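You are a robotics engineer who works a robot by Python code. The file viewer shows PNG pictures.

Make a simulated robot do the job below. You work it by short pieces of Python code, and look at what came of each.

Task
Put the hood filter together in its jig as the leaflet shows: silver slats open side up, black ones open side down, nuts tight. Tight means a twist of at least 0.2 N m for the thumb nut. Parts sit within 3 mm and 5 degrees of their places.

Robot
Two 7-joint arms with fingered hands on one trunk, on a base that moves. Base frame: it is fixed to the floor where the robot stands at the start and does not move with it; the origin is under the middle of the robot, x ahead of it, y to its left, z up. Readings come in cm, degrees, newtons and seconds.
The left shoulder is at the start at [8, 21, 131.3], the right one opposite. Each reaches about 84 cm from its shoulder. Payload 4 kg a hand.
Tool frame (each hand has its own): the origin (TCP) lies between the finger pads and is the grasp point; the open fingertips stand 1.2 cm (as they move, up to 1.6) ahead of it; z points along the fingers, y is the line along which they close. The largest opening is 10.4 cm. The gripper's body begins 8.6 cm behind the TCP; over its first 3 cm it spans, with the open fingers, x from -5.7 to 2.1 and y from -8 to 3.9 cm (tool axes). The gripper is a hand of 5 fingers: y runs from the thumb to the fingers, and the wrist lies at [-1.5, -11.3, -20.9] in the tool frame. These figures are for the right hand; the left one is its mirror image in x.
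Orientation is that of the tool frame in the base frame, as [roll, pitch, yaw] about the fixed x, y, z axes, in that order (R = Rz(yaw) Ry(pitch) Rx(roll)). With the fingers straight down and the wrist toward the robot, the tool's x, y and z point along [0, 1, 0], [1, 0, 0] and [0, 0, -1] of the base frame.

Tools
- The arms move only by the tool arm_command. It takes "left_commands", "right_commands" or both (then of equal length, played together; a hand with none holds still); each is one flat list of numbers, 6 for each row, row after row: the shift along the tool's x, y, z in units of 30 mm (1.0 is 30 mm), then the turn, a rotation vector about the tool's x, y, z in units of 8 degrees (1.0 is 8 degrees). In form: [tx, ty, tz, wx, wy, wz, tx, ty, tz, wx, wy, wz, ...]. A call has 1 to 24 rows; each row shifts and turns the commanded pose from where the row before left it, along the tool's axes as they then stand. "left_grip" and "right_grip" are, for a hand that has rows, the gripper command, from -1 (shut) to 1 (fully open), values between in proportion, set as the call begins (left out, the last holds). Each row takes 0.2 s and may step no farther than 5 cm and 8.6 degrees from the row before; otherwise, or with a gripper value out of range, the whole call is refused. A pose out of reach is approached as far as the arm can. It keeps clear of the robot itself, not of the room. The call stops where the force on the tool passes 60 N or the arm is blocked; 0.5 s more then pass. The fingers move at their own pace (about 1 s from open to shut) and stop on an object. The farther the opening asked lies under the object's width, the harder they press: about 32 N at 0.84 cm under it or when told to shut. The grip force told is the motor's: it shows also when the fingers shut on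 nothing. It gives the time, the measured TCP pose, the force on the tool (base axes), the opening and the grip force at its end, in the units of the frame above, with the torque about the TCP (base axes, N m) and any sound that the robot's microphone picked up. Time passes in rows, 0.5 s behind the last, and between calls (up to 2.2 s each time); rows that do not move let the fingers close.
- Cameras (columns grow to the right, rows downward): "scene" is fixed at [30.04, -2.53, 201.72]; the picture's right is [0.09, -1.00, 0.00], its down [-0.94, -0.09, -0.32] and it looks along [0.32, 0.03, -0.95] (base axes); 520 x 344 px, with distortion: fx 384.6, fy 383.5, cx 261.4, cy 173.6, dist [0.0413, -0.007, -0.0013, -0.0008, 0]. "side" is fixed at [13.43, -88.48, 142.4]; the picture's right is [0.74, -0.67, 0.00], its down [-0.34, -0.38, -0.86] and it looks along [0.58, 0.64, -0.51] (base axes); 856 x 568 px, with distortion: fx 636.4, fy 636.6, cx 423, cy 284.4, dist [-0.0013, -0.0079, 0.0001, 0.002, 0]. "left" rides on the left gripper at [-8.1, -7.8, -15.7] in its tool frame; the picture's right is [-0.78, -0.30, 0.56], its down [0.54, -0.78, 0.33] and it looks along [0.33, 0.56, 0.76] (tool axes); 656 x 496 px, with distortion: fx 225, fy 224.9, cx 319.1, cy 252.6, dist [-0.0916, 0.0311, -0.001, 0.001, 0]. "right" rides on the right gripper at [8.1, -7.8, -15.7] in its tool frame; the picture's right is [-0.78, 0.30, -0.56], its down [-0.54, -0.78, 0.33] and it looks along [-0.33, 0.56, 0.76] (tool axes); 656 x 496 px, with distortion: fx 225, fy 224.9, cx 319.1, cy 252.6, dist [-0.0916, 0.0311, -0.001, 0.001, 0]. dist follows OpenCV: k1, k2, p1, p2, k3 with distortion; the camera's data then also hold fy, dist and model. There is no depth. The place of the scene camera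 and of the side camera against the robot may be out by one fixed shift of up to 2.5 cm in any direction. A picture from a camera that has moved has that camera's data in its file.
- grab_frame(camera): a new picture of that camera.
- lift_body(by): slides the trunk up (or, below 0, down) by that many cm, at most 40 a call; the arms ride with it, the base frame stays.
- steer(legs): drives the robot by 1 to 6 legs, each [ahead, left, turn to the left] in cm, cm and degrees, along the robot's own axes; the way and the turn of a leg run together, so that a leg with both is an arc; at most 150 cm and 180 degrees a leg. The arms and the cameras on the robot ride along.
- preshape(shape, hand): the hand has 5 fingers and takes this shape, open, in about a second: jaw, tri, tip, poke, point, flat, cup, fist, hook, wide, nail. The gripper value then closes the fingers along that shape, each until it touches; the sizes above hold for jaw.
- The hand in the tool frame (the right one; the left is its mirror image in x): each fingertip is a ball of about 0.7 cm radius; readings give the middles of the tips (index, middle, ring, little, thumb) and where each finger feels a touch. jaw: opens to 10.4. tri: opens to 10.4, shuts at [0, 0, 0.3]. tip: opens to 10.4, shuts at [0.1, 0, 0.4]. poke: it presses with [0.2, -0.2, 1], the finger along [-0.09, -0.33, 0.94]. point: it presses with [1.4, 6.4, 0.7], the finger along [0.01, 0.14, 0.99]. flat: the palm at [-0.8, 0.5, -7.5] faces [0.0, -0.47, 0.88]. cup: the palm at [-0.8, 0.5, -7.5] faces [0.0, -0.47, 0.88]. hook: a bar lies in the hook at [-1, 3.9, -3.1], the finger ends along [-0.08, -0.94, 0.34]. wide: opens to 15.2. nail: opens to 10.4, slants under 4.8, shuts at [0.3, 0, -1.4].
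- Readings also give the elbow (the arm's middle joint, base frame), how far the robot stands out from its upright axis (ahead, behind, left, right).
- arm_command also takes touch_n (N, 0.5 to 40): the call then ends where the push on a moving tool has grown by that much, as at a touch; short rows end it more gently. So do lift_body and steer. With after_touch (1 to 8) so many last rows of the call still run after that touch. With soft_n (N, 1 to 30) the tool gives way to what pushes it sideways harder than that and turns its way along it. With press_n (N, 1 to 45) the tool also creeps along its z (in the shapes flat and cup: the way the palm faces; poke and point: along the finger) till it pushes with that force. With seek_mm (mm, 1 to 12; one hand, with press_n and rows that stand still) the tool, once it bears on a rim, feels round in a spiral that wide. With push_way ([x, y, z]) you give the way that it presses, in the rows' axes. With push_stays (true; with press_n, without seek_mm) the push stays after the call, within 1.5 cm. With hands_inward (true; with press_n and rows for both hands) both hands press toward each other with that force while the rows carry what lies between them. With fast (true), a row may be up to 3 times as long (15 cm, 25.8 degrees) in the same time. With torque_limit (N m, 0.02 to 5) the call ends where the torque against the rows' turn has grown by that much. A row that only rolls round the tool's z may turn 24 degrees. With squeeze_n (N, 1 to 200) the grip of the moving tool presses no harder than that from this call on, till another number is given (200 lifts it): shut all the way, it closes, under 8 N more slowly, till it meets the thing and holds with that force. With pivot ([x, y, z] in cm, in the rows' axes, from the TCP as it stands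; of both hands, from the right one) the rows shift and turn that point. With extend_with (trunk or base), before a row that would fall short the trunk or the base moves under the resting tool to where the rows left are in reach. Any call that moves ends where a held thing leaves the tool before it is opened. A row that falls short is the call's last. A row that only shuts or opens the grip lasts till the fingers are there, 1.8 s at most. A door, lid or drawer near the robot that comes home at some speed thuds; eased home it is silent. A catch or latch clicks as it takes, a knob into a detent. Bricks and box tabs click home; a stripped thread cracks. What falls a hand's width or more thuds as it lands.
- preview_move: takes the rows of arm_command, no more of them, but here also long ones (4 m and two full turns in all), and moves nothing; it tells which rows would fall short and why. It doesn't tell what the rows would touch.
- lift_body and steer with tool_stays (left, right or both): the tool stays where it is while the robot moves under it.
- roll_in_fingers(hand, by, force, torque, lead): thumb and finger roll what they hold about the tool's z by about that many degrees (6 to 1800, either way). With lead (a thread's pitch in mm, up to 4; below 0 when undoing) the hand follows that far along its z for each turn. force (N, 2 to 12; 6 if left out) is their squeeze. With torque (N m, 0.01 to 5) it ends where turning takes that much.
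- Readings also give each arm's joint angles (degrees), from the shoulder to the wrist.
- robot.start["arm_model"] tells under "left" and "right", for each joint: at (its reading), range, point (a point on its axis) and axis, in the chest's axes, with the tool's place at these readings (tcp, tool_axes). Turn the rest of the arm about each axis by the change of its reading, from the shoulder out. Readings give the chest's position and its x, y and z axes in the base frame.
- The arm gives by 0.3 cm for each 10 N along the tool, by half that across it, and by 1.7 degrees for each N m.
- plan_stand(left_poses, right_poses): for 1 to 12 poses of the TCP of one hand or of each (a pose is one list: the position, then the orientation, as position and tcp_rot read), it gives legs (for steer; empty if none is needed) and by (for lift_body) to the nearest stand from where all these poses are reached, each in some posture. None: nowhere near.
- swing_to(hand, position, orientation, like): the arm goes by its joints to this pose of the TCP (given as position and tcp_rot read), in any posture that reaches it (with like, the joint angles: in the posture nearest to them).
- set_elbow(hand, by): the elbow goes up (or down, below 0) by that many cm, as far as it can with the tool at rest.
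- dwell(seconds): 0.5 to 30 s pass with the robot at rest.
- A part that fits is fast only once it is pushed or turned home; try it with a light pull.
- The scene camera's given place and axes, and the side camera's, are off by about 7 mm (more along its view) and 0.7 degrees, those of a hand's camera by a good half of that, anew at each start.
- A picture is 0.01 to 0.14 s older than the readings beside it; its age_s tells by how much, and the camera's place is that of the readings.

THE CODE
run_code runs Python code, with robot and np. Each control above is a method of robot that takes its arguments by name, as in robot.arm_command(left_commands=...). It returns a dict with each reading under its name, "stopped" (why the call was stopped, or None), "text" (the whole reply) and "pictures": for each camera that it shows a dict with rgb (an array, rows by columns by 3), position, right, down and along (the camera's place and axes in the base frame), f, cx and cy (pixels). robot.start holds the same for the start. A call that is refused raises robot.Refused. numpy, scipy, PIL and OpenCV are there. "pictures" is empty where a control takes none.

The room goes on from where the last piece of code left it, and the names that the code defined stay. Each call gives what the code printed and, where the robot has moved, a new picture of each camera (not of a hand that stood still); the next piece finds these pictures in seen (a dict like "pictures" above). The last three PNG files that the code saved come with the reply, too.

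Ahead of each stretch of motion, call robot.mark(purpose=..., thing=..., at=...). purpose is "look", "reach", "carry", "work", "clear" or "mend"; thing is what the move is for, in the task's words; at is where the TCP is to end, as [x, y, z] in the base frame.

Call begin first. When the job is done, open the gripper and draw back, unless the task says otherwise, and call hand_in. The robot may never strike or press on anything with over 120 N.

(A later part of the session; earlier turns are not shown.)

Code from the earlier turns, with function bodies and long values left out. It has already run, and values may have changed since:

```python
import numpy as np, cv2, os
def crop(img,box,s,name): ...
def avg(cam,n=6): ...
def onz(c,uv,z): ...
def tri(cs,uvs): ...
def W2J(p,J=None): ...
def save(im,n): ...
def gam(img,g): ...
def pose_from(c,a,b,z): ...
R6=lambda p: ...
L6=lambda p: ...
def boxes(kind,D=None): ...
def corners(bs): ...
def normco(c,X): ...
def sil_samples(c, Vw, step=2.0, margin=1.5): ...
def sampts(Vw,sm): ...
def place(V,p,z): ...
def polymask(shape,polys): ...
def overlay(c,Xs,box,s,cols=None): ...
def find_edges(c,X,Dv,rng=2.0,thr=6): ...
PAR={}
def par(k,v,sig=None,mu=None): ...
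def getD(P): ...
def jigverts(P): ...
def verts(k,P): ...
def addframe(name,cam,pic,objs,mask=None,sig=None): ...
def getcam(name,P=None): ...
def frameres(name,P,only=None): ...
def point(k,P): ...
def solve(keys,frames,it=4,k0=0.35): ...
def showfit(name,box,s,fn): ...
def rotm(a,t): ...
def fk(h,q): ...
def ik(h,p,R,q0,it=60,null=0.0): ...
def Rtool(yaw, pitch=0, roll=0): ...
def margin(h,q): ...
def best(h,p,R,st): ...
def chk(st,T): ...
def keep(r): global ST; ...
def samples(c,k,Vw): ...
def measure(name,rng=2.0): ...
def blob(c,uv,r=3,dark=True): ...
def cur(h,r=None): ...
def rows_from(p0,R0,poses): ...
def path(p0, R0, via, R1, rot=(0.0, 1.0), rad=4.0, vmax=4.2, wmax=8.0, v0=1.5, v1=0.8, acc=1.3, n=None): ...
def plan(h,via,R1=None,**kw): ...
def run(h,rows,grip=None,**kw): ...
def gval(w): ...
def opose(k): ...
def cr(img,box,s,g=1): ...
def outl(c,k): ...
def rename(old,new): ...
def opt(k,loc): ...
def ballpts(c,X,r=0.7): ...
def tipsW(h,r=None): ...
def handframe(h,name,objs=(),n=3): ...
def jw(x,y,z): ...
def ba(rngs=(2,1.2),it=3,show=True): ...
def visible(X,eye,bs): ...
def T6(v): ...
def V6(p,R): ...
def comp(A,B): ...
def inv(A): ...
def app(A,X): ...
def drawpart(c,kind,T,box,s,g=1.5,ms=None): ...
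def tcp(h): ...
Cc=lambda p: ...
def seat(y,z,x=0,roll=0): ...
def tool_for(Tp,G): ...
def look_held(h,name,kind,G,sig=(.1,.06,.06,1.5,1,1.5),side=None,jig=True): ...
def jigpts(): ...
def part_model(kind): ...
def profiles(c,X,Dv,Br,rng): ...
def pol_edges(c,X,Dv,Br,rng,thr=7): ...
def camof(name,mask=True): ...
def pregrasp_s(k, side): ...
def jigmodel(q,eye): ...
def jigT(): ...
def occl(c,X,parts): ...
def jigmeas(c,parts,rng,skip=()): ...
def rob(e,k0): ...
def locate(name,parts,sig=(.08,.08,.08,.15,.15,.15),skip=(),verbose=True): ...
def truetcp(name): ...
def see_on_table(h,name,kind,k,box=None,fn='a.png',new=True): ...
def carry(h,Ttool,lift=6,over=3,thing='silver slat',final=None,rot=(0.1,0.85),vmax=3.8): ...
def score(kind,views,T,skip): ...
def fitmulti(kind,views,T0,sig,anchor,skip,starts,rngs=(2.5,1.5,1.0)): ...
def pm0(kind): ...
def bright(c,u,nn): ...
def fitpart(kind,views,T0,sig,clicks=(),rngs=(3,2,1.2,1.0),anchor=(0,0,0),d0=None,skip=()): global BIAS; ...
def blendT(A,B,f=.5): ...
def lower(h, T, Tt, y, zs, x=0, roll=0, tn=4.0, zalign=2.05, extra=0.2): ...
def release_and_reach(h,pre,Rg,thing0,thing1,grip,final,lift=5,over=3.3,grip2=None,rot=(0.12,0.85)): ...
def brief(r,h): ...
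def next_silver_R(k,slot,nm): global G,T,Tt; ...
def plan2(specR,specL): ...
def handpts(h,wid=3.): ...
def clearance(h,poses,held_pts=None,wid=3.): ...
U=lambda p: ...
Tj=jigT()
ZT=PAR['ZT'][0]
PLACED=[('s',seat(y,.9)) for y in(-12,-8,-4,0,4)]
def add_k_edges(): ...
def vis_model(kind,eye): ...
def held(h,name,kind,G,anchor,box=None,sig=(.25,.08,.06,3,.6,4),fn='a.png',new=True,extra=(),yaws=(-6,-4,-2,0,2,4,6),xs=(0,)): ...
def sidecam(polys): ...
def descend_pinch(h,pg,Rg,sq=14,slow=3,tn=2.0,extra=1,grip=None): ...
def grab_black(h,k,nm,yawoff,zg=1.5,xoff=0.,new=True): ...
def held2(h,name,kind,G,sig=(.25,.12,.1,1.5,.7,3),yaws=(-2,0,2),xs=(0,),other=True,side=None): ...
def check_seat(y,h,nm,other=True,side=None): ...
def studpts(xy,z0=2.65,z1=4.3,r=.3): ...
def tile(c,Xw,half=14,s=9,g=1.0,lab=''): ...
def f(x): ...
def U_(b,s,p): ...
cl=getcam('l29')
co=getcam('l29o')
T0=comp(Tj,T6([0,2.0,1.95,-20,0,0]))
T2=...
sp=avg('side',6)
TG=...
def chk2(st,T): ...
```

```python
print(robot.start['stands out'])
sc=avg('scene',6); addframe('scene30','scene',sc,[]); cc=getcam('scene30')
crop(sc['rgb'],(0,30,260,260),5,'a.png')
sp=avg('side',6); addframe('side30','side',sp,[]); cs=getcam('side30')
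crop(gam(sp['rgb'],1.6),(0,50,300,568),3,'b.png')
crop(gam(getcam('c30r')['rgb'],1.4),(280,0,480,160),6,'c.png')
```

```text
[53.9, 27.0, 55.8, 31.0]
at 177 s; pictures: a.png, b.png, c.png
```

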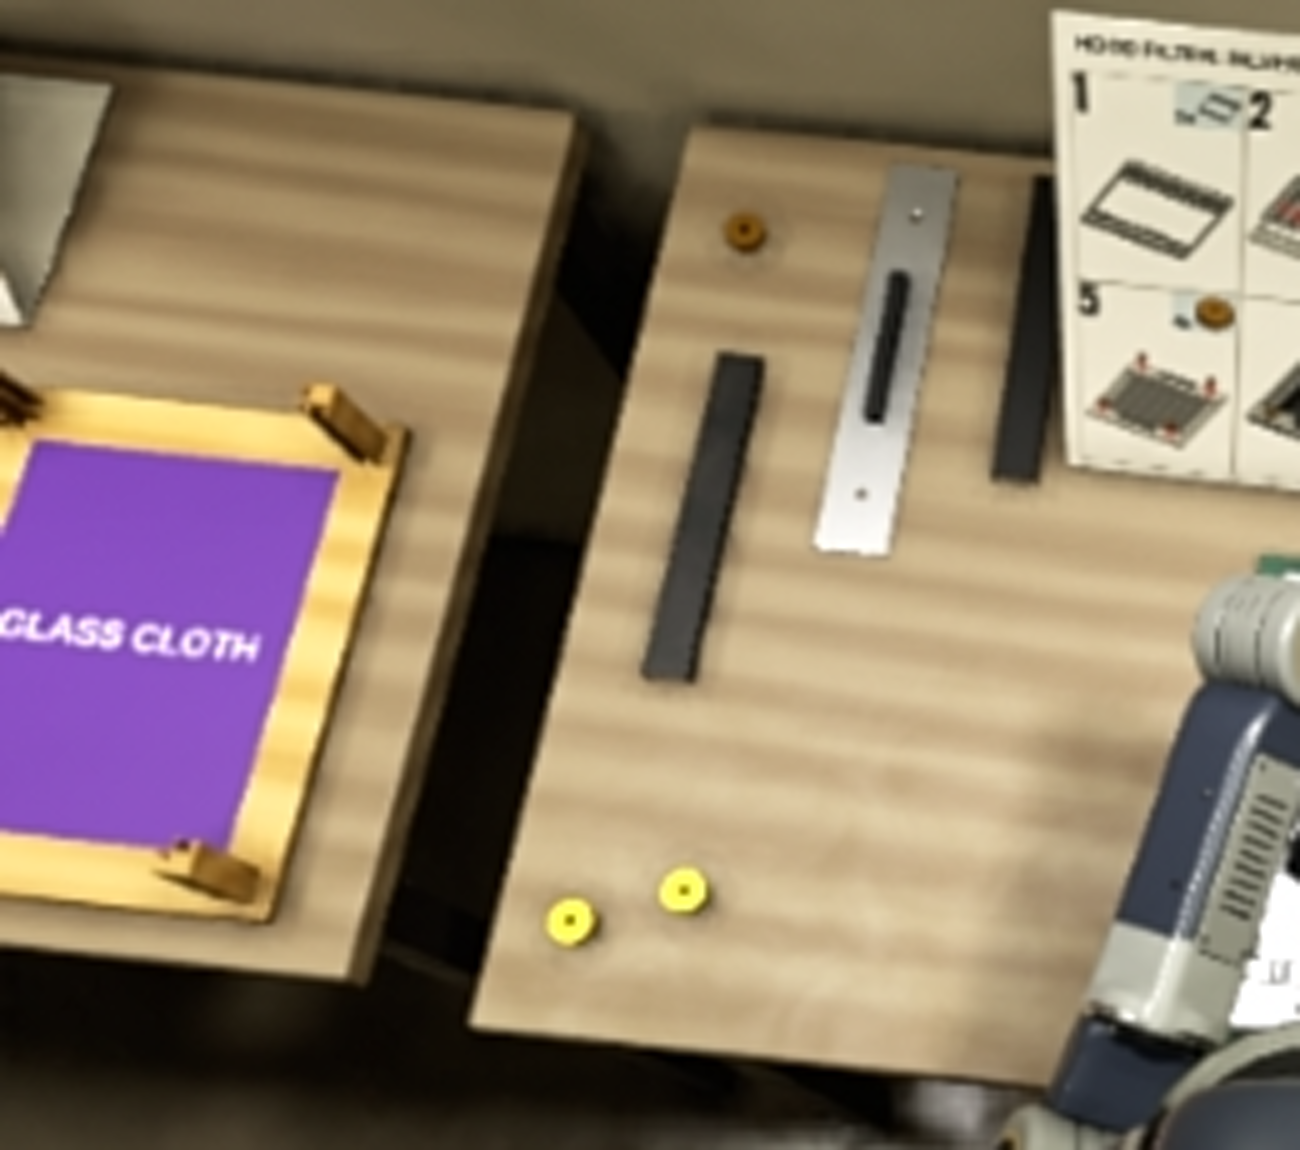

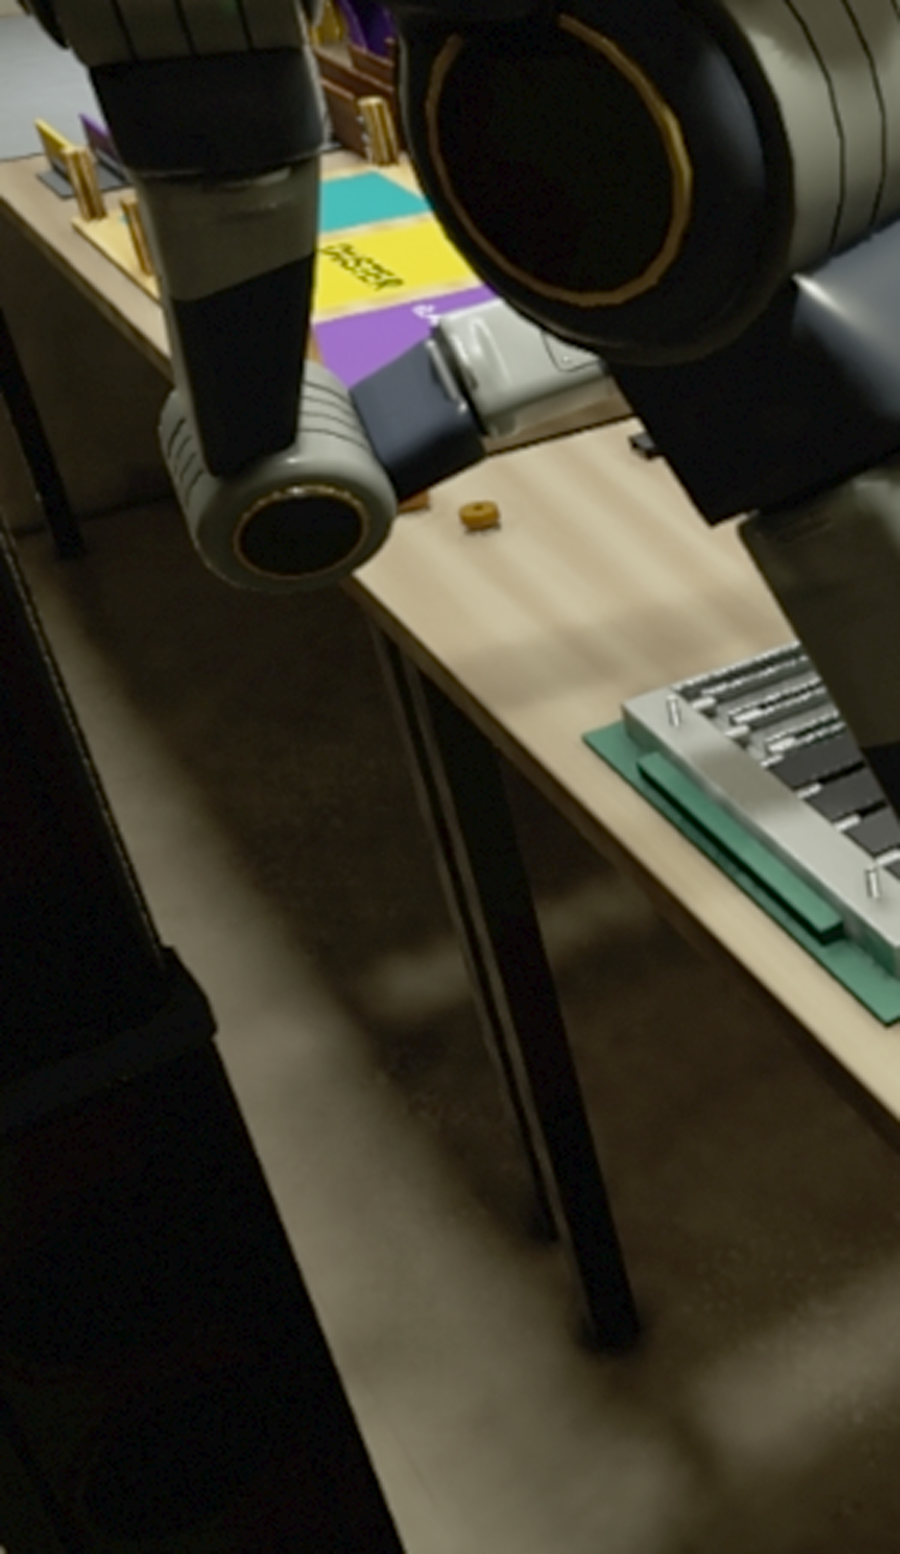

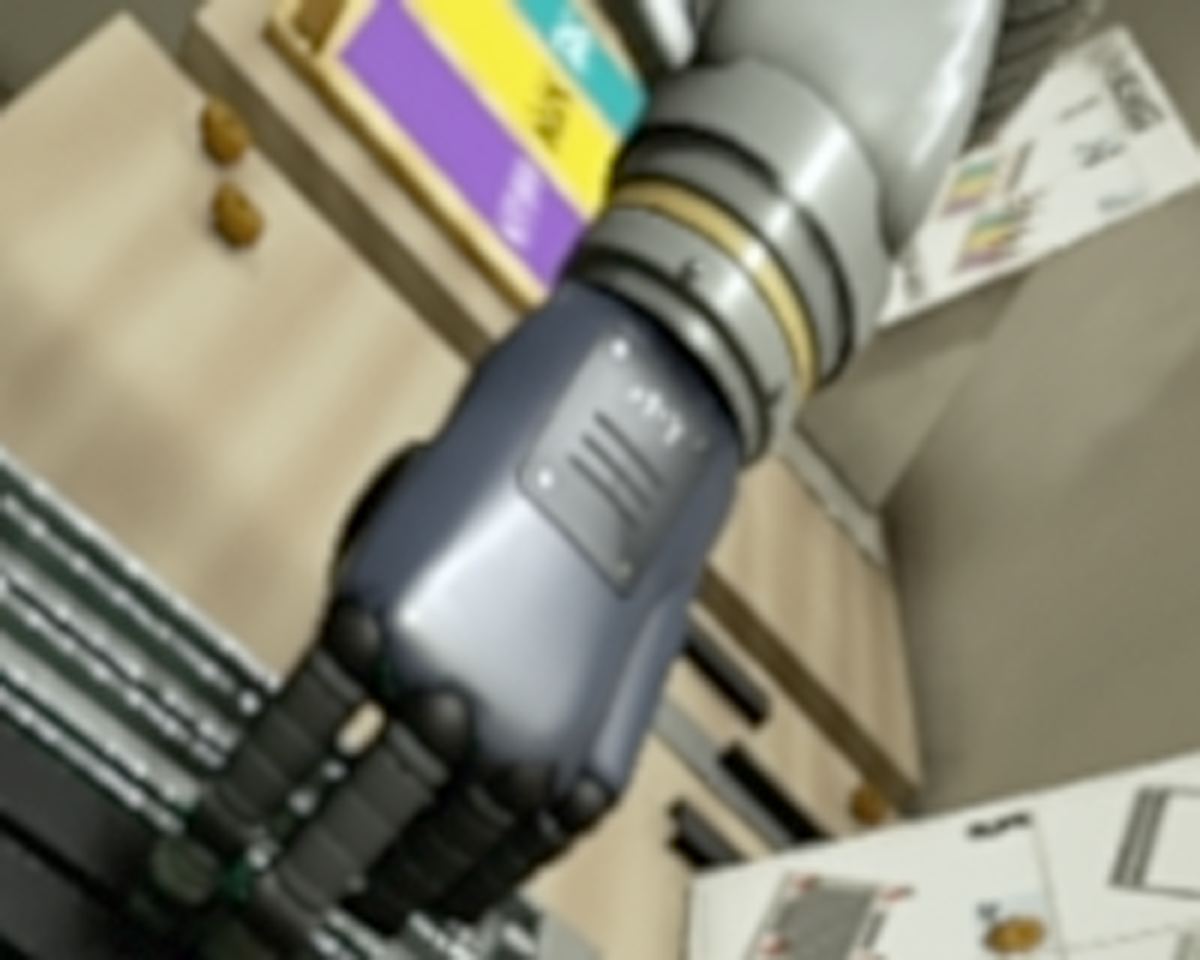

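```python
print('leg foot',onz(cs,U_((0,50),3,(610,1345)),0),onz(cs,U_((0,50),3,(545,1240)),0))
co=getcam('c30r')
print('nb corner',tri([cc,co],[U_((0,30),5,(350,978)),U_((280,0),6,(197,18))]))
print('nb far corner',tri([cc,co],[U_((0,30),5,(575,115)),U_((280,0),6,(918,790))]))
print('board corner',tri([cc,co],[U_((0,30),5,(258,915)),U_((280,0),6,(272,22))]))
for z in(94,96,98): print('pegs',onz(cc,U_((0,30),5,(180,850)),z),onz(cc,U_((0,30),5,(322,395)),z))
print('peg base',onz(cc,U_((0,30),5,(235,880)),89),onz(cc,U_((0,30),5,(368,445)),89))
print('table corners',onz(cc,U_((0,30),5,(472,1023)),ZT),onz(cc,U_((0,30),5,(693,128)),ZT))
chk((30,14,-15,131.3),TG)
```

```text
leg foot [49.07 44.97  0.  ] [50.2  61.58  0.  ]
nb corner [46.84 58.24 85.09]
nb far corner [108.34  57.37  84.94]
board corner [49.91 64.11 85.98]
pegs [51.92 64.8  94.  ] [80.92 63.97 94.  ]
pegs [51.5  63.55 96.  ] [79.96 62.74 96.  ]
pegs [51.08 62.3  98.  ] [78.99 61.5  98.  ]
peg base [51.44 64.27 89.  ] [80.1  63.34 89.  ]
table corners [44.74 50.46 84.99] [108.09  48.98  84.99]
(30, 14, -15, 131.3)
  left k4 (-2,) err 0.0 margin 27 [  79.   46.  -73.   62.   81.  -88. -101.] [ 51.  52. 110.]
  left k5 (0,) err 0.0 margin 44 [ 49.  47. -70.  58.  80. -71. -79.] [ 60.  46. 110.]
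  left slot6 (-1,) err 0.0 margin 55 [ 24.  29. -81.  92.  40. -60. -19.] [ 57.  36. 105.]
  left slot10 (-1,) err 0.0 margin 40 [ 28. -13. -61. 107.  15. -74. -47.] [ 35.  32. 102.]
  left bL (-2,) err 0.0 margin 27 [  36.   52.  -28.   29.   59.  -86. -104.] [ 64.  41. 111.]
  left barF (88.6,) err 0.0 margin 43 [-61.  37.  25.  59. -45. -72.  58.] [ 46.  16. 106.]
  right wait (172,) err 0.0 margin 23 [  62.   66.  -83.   56.  102.  -92. -105.] [ 36. -35. 119.]
  right bR (81,) err 0.0 margin 38 [ 45.  52. -55.  40.  57. -44. -27.] [ 42. -29. 112.]
  right barN (88.6,) err 0.0 margin 16 [  3. -50.   2. 129.  17. -45. -25.] [  9.  -1. 114.]
  left n3 (60,) err 0.0 margin 32 [ 25.  50.  36.  34.   9. -64. -71.] [ 65.  35. 111.]
  left FL (45,) err 0.0 margin 53 [ 26.  29. -74.  88.  15. -62.  22.] [ 57.  37. 105.]
  left FR (60,) err 0.0 margin 35 [-55.  50.  19.  37. -35. -54.  36.] [ 50.  12. 110.]
at 177 s; pictures: none, as the robot has not moved
```

```python
p0,R0=cur('left')
robot.mark(purpose='clear',thing='black slat',at=[63,-1,95.5])
r=run('left',plan('left',[p0+[0,0,5.5],np.array([63,-1,95.5])],Rtool(3),rot=(0.4,1),rad=[4],v0=0.9,v1=1.2,vmax=3.5))
robot.mark(purpose='reach',thing='black slat',at=[78.7,42.6,86.4])
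r=keep(robot.steer(legs=[[0,35.5,-15.4]],tool_stays='right'));print(r['text'])
```

```text
t 178.4 left [63.06 -0.85 95.04] [179.8, -0.3, 2.9] F [0.5, 0.4, 0.4] w 3.17 gf 0.0 q [ 76  32 -73 100  69 -99 -73] | stop: 
t: 185.8
left_position: [71.85, 23.37, 95.27]
left_tcp_rot: [179.9, -0.2, -12.5]
left_wrist_force: [0.1, 0.0, 0.5]
left_wrist_torque: [0.04, 0.0, 0.02]
left_grip_width: 3.17
left_gripper_force: 0.1
left_shape: tri
left_fingertips: [[-0.88, 2.43, 0.34], [0.78, 2.25, 0.38], [2.57, -0.71, -5.62], [3.56, -0.85, -6.23], [-0.05, -2.45, 0.29]]
left_joint angles: [75.8, 31.9, -73.1, 100.4, 69.3, -99.2, -73.3]
left_elbow: [49.72, 45.08, 105.29]
right_position: [64.88, -33.04, 94.82]
right_tcp_rot: [179.7, -0.4, 172.0]
right_wrist_force: [0.0, -0.5, -0.3]
right_wrist_torque: [0.01, 0.02, 0.0]
right_grip_width: 3.14
right_gripper_force: 0.1
right_shape: tri
right_fingertips: [[0.76, 2.3, 0.36], [-0.97, 2.39, 0.39], [-2.44, -0.7, -5.61], [-3.67, -0.8, -6.22], [-0.08, -2.54, 0.32]]
right_joint angles: [60.5, 53.9, -61.5, 61.3, 81.6, -102.8, -101.6]
right_elbow: [36.8, -33.29, 112.7]
trunk travel left (down, up): [-68.7, 15.3]
robot x, y, heading: [30.86, 12.49, -14.9]
stands out: [52.2, 27.0, 42.7, 51.4]
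chest position: [30.87, 12.33, 131.13]
chest axes: [[0.9658, -0.2594, -0.0022], [0.2594, 0.9658, 0.0006], [0.002, -0.0011, 1.0]]
at 186 s; pictures: scene, left, side
```

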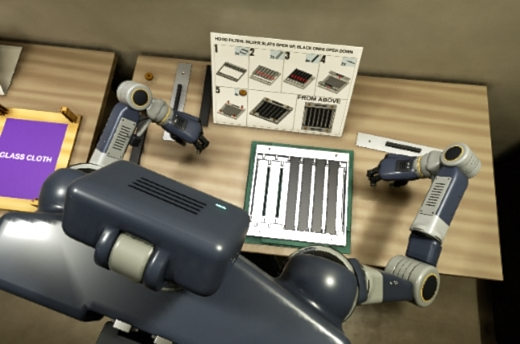

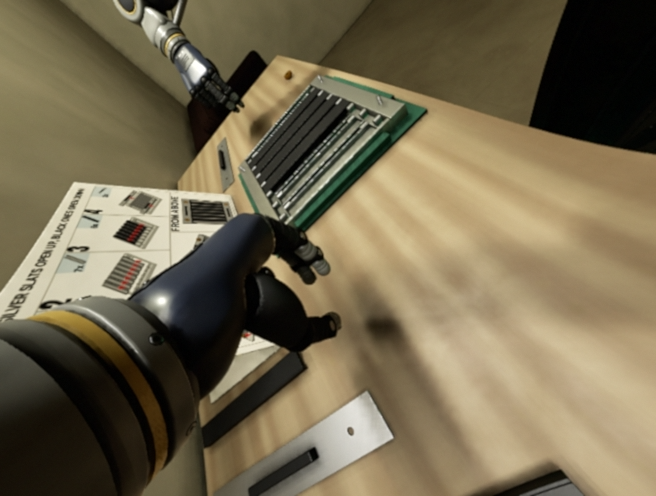

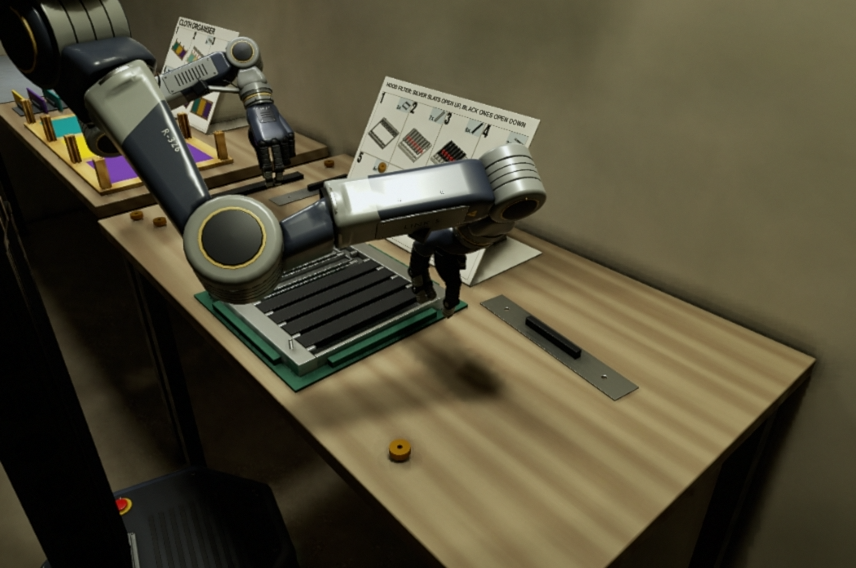

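```python
stB=(30.86,12.49,-14.9,131.13)
handframe('left','l31',[],5); c31=locate('l31',PLACED)
crop(gam(c31['rgb'],1.4),(170,300,420,496),6,'a.png')
pre=np.array([PAR['k4'][0],PAR['k4'][1],ZT+3.9]);Rg=Rtool(PAR['k4'][2])
p0,R0=cur('left')
rows=plan('left',[pre+[0,0,3.5],pre],Rg,rot=(0,.85),rad=[3],v0=1.5,vmax=4)
pv=robot.preview_move(left_commands=rows);print(pv['text'][:300])
if pv['text'].startswith('every'):
    r=run('left',rows,gval(3.7)); print(ST['left_elbow'])
    T,d,n=see_on_table('left','l32','k','k4',(220,185,490,400),'b.png')
```

```text
locate l31 [ 0.08  0.07 -0.04  0.08  0.07  0.05] n 281 med 0.19
every row is in reach
left fingertips at the last pose, as now bent (base frame): [[77.7, 40.3, 88.4], [79.4, 40.4, 88.4], [81.2, 43.3, 94.4], [82.3, 43.4, 95.0], [78.8, 45.1, 88.5]]
t 187.8 left [78.54 42.68 88.89] [179.8, 0.1, -1.9] F [1.0, -0.2, -0.4] w 3.54 gf 0.0 q [  80   44  -64   65   75  -96 -101] | stop: 
[50.5, 50.13, 109.05]
seen k4 [-0.01 -0.02 -0.01 -0.    0.01 -0.14] [78.67 42.59 84.97 -0.    0.01 -1.94] n 131
at 188 s; pictures: scene, left, side, a.png, b.png
```

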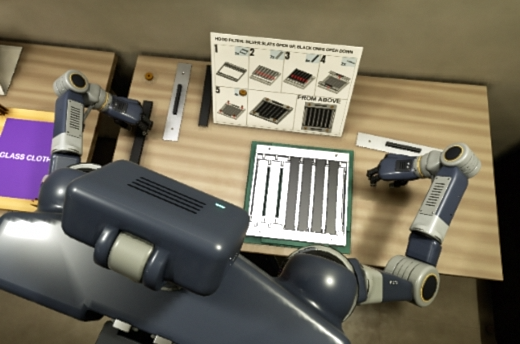

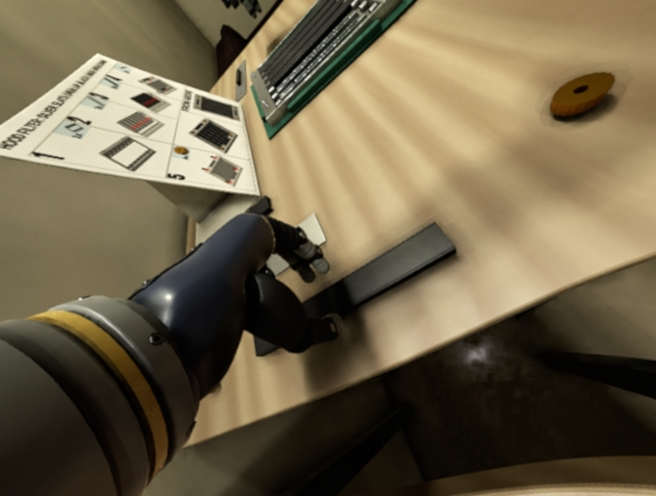

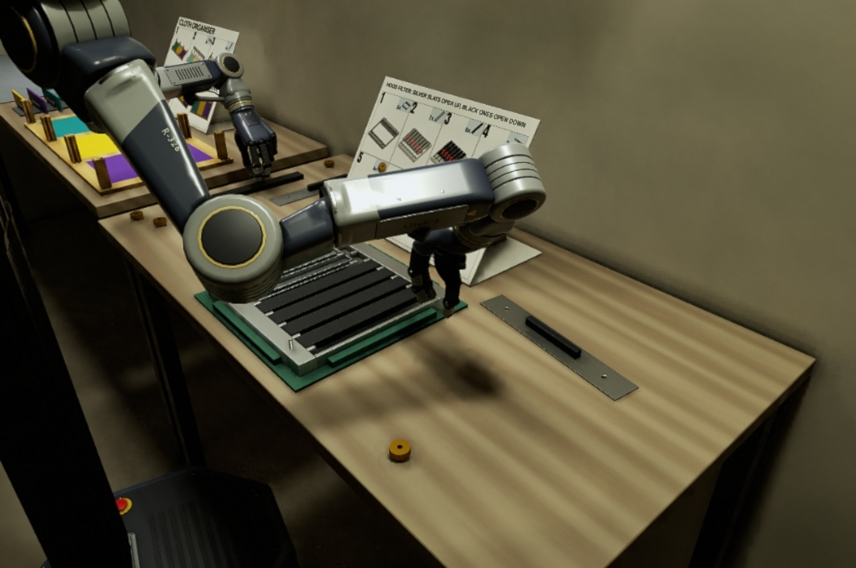

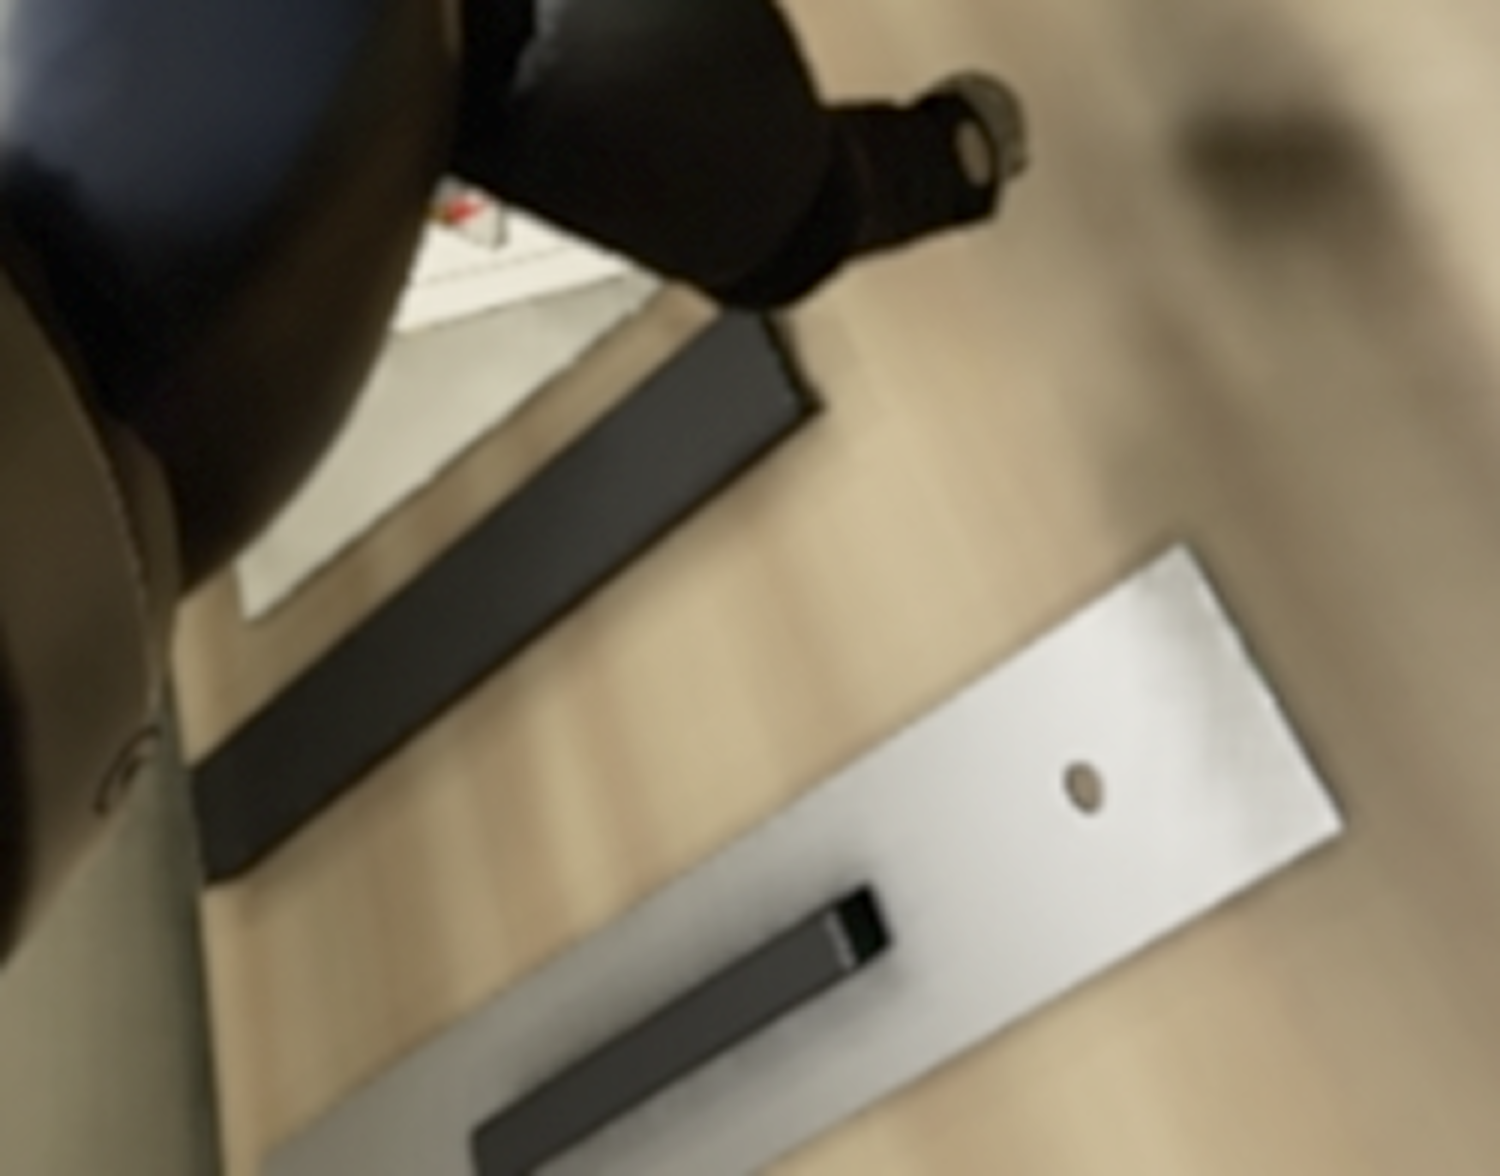

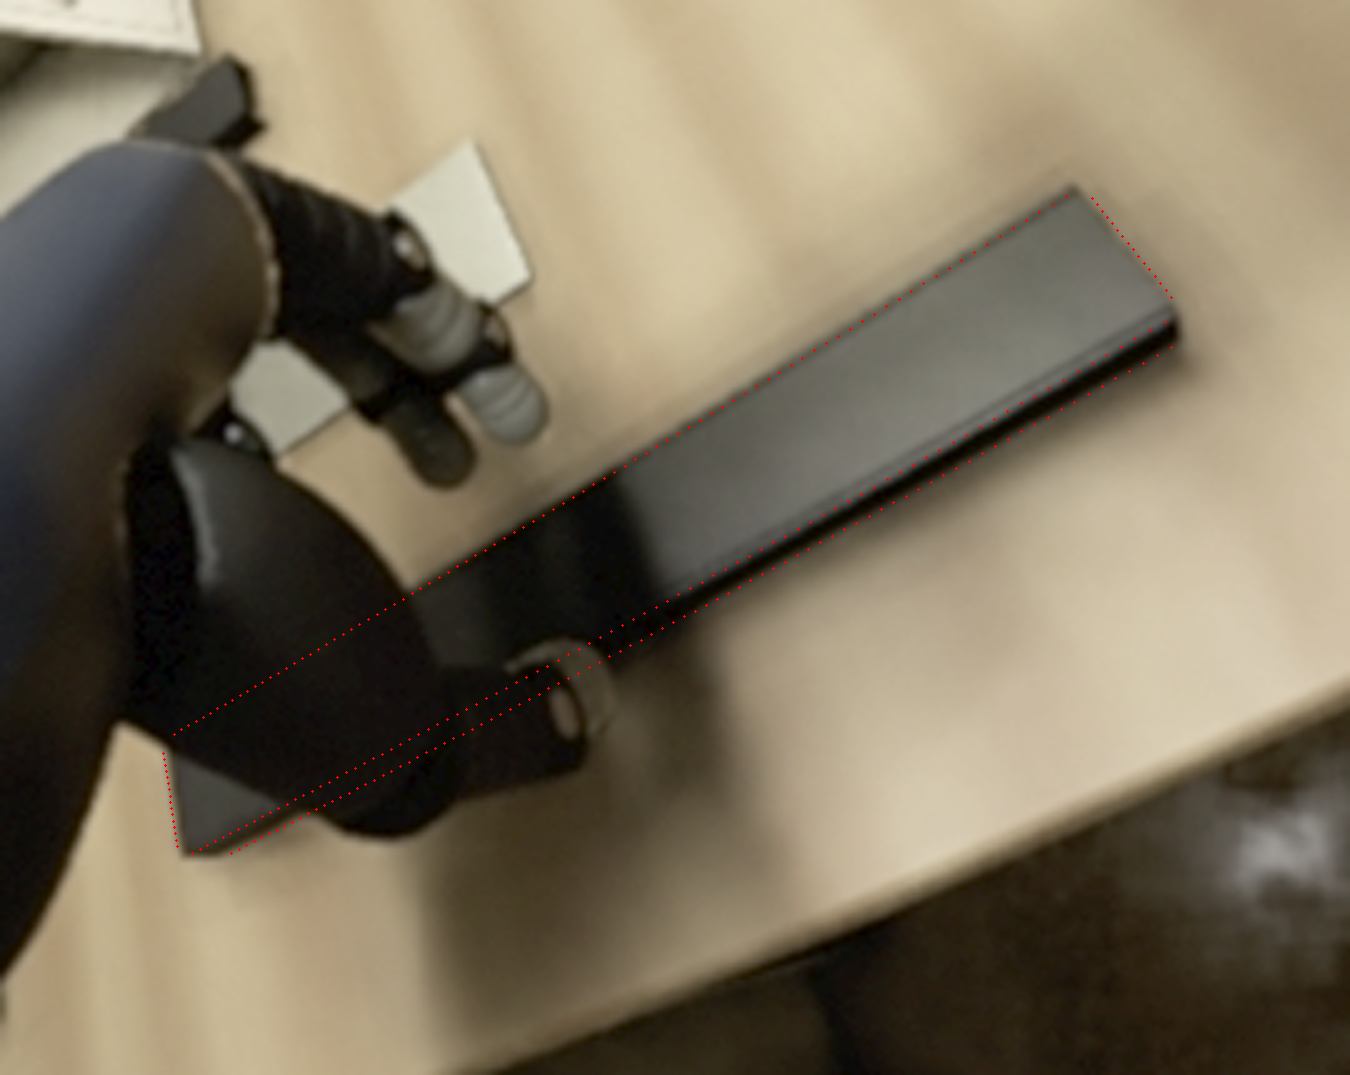

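```python
Gk=grab_black('left','k4','l32',0,zg=1.36,new=False)
if Gk is not None and 2.3<ST['left_grip_width']<3.0:
    Tt_=tool_for(seat(6,3.5),Gk); print(V6(*Tt_))
    p0,R0=cur('left');tgt,Rg=Tt_
    poses=path(p0,R0,[p0+[0,0,6.5],np.array([68,24,93.]),tgt+[0,0,3],tgt],Rg,rot=(0.15,.85),rad=[4.,10,2.7],v0=.7,v1=.6,vmax=3.8)
    hp=app(Gk,np.array([[x,y,z] for x in(-11.5,-6,0,6,11.5) for y in(-1.4,1.4) for z in (0,1.2)]))
    print(len(poses),clearance('left',poses,hp))
    for T_ in poses[-6:]: 
        e=app(inv(Tj),app(comp(T_,Gk),np.array([[-11.5,0,0],[11.5,0,0]]))); print(e.round(1).tolist())
```

```text
seen k4 [-0.01 -0.02 -0.01 -0.    0.01 -0.14] [78.67 42.59 84.97 -0.    0.01 -1.94] n 131
t 189.7 left [78.75 42.75 86.28] [-179.6, -0.2, -1.8] F [1.0, -0.4, -1.1] w 3.54 gf 0.1 q [  79   42  -64   62   73  -94 -104] | stop: 
t 190.7 left [78.78 42.77 86.25] [-179.6, -0.3, -1.8] F [-1.1, -0.3, 0.1] w 2.53 gf 12.4 q [  79   42  -64   62   73  -93 -104] | stop: 
      ['left_mean force: [0.0, -0.25, 0.22]', 'left_touch: [[-0.89, 1.52, 0.44], [0.95, 1.52, 0.35], -, -, [-0.02, -1.48, 0.35]]']
[[-0.86, 1.92, 0.4], [0.84, 2.06, 0.44], [2.51, -0.68, -5.87], [3.56, -0.8, -6.55], [0.03, -2.16, 0.27]]
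in hand [ -0.16   0.01   1.27 179.59  -0.3    0.61]
[  62.36   -3.67   89.75 -179.6    -0.3    -0.75]
17 7.3
[[-9.3, 18.6, 6.6], [13.7, 18.5, 6.6]]
[[-9.9, 14.8, 6.6], [13.1, 14.8, 6.6]]
[[-10.6, 11.1, 6.5], [12.4, 11.1, 6.5]]
[[-11.2, 7.6, 6.4], [11.8, 7.6, 6.4]]
[[-11.5, 6.1, 4.6], [11.5, 6.1, 4.6]]
[[-11.5, 6.0, 3.5], [11.5, 6.0, 3.5]]
at 191 s; pictures: scene, left, side, b.png
```

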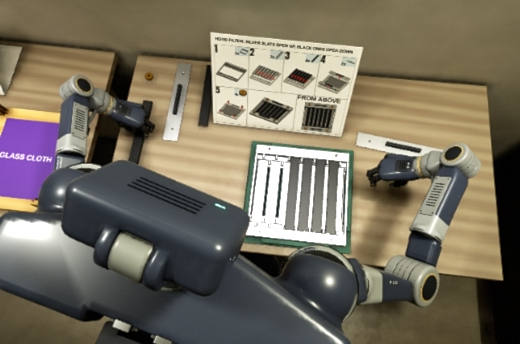

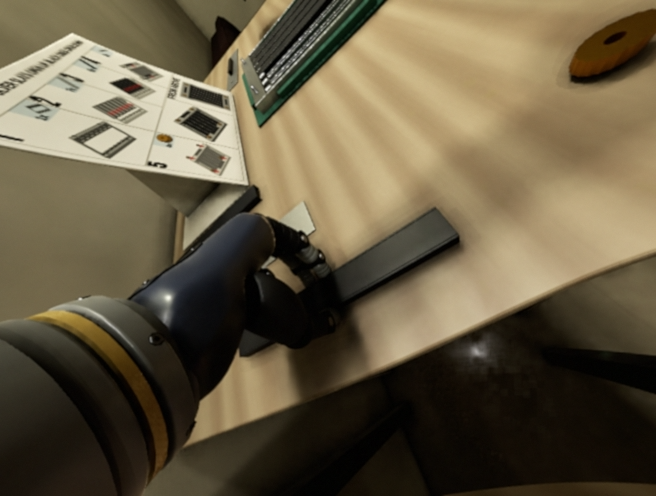

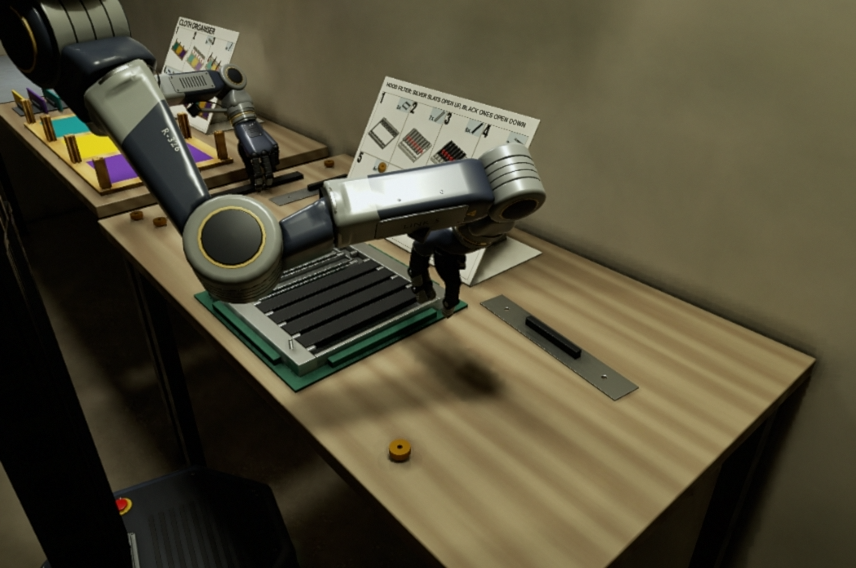

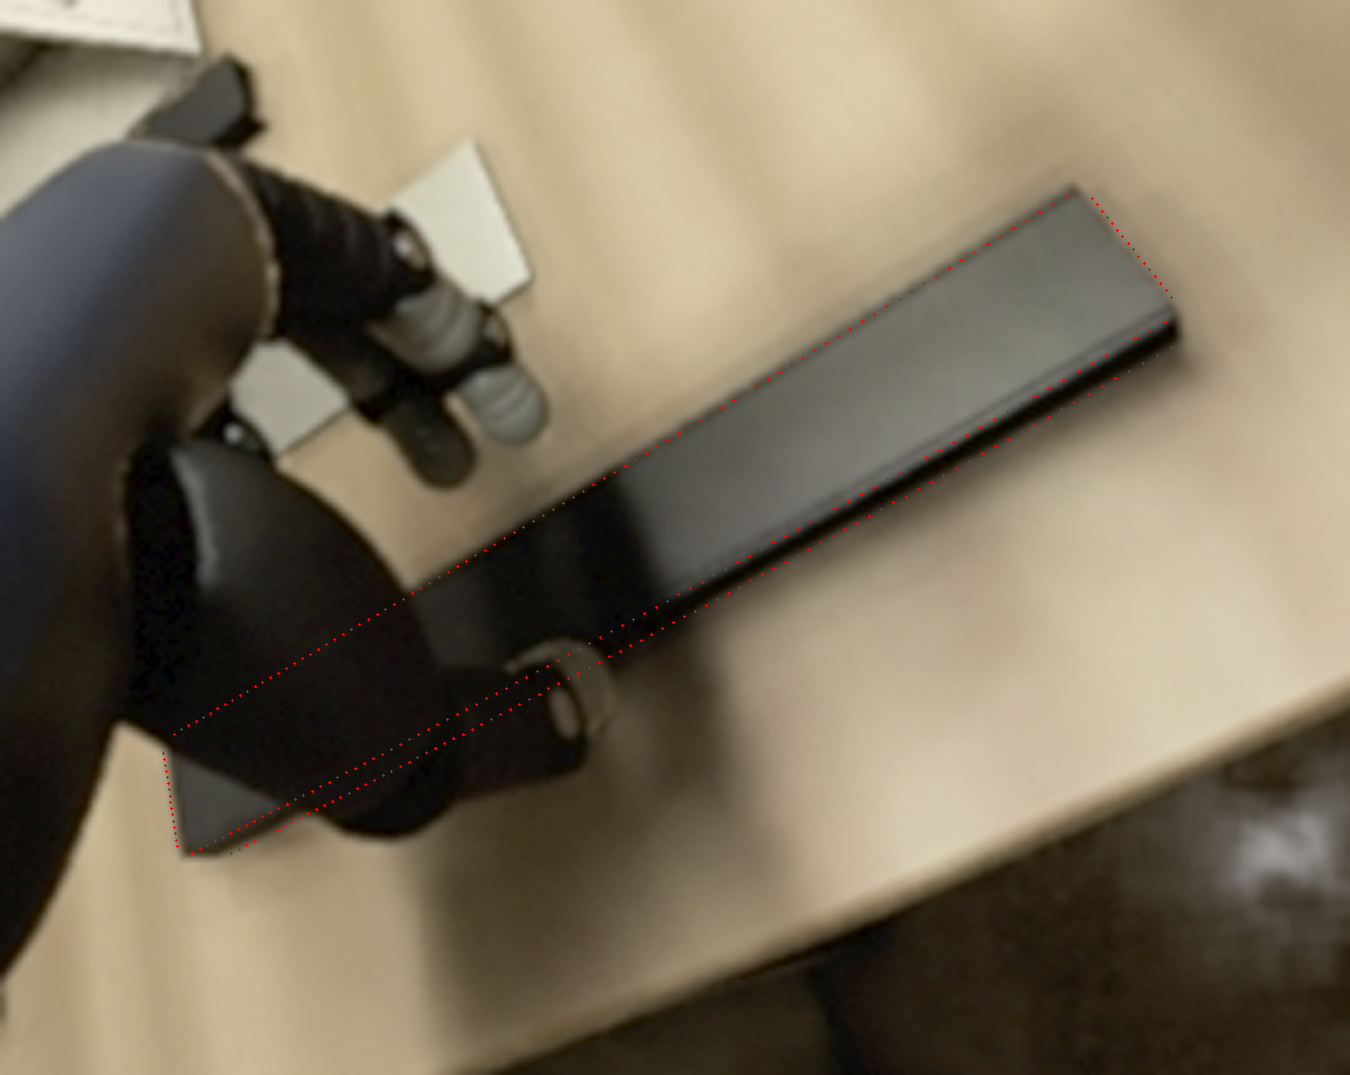

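```python
robot.mark(purpose='carry',thing='black slat',at=[62.3,-3.7,88.6])
r=run('left',rows_from(p0,R0,poses))
T,Tt,G=held2('left','l33','k',Gk,yaws=(-3,-2,-1,0,1,2))
```

```text
t 194.6 left [62.31 -3.9  90.06] [-179.9, 0.0, -0.9] F [0.0, -0.5, -0.7] w 2.46 gf 11.4 q [ 26  21 -75  97  35 -68 -25] | stop: 
      ['left_touch: [[-0.77, 1.31, 0.44], [0.9, 1.53, 0.42], -, -, [0.05, -1.65, 0.33]]']
locate l33o [-0.04  0.03 -0.02 -0.02 -0.02 -0.07] n 195 med 0.13
locate l33 [-0.02  0.24 -0.05  0.02  0.    0.06] n 237 med 0.26
  scores [(1677, np.float64(0.2)), (1626, np.float64(-0.1)), (1606, np.float64(-0.1)), (1604, np.float64(-0.0)), (1543, np.float64(-0.7)), (1267, np.float64(1.3))]
held [-0.19  0.   -0.17  3.34  0.47  0.24] in jig [-0.12  6.04  3.62  3.04  0.73  0.05] n [97, 249] ends [21, 32] [0.07 0.14 0.21 0.22]
at 195 s; pictures: scene, left, side, a.png, b.png
```

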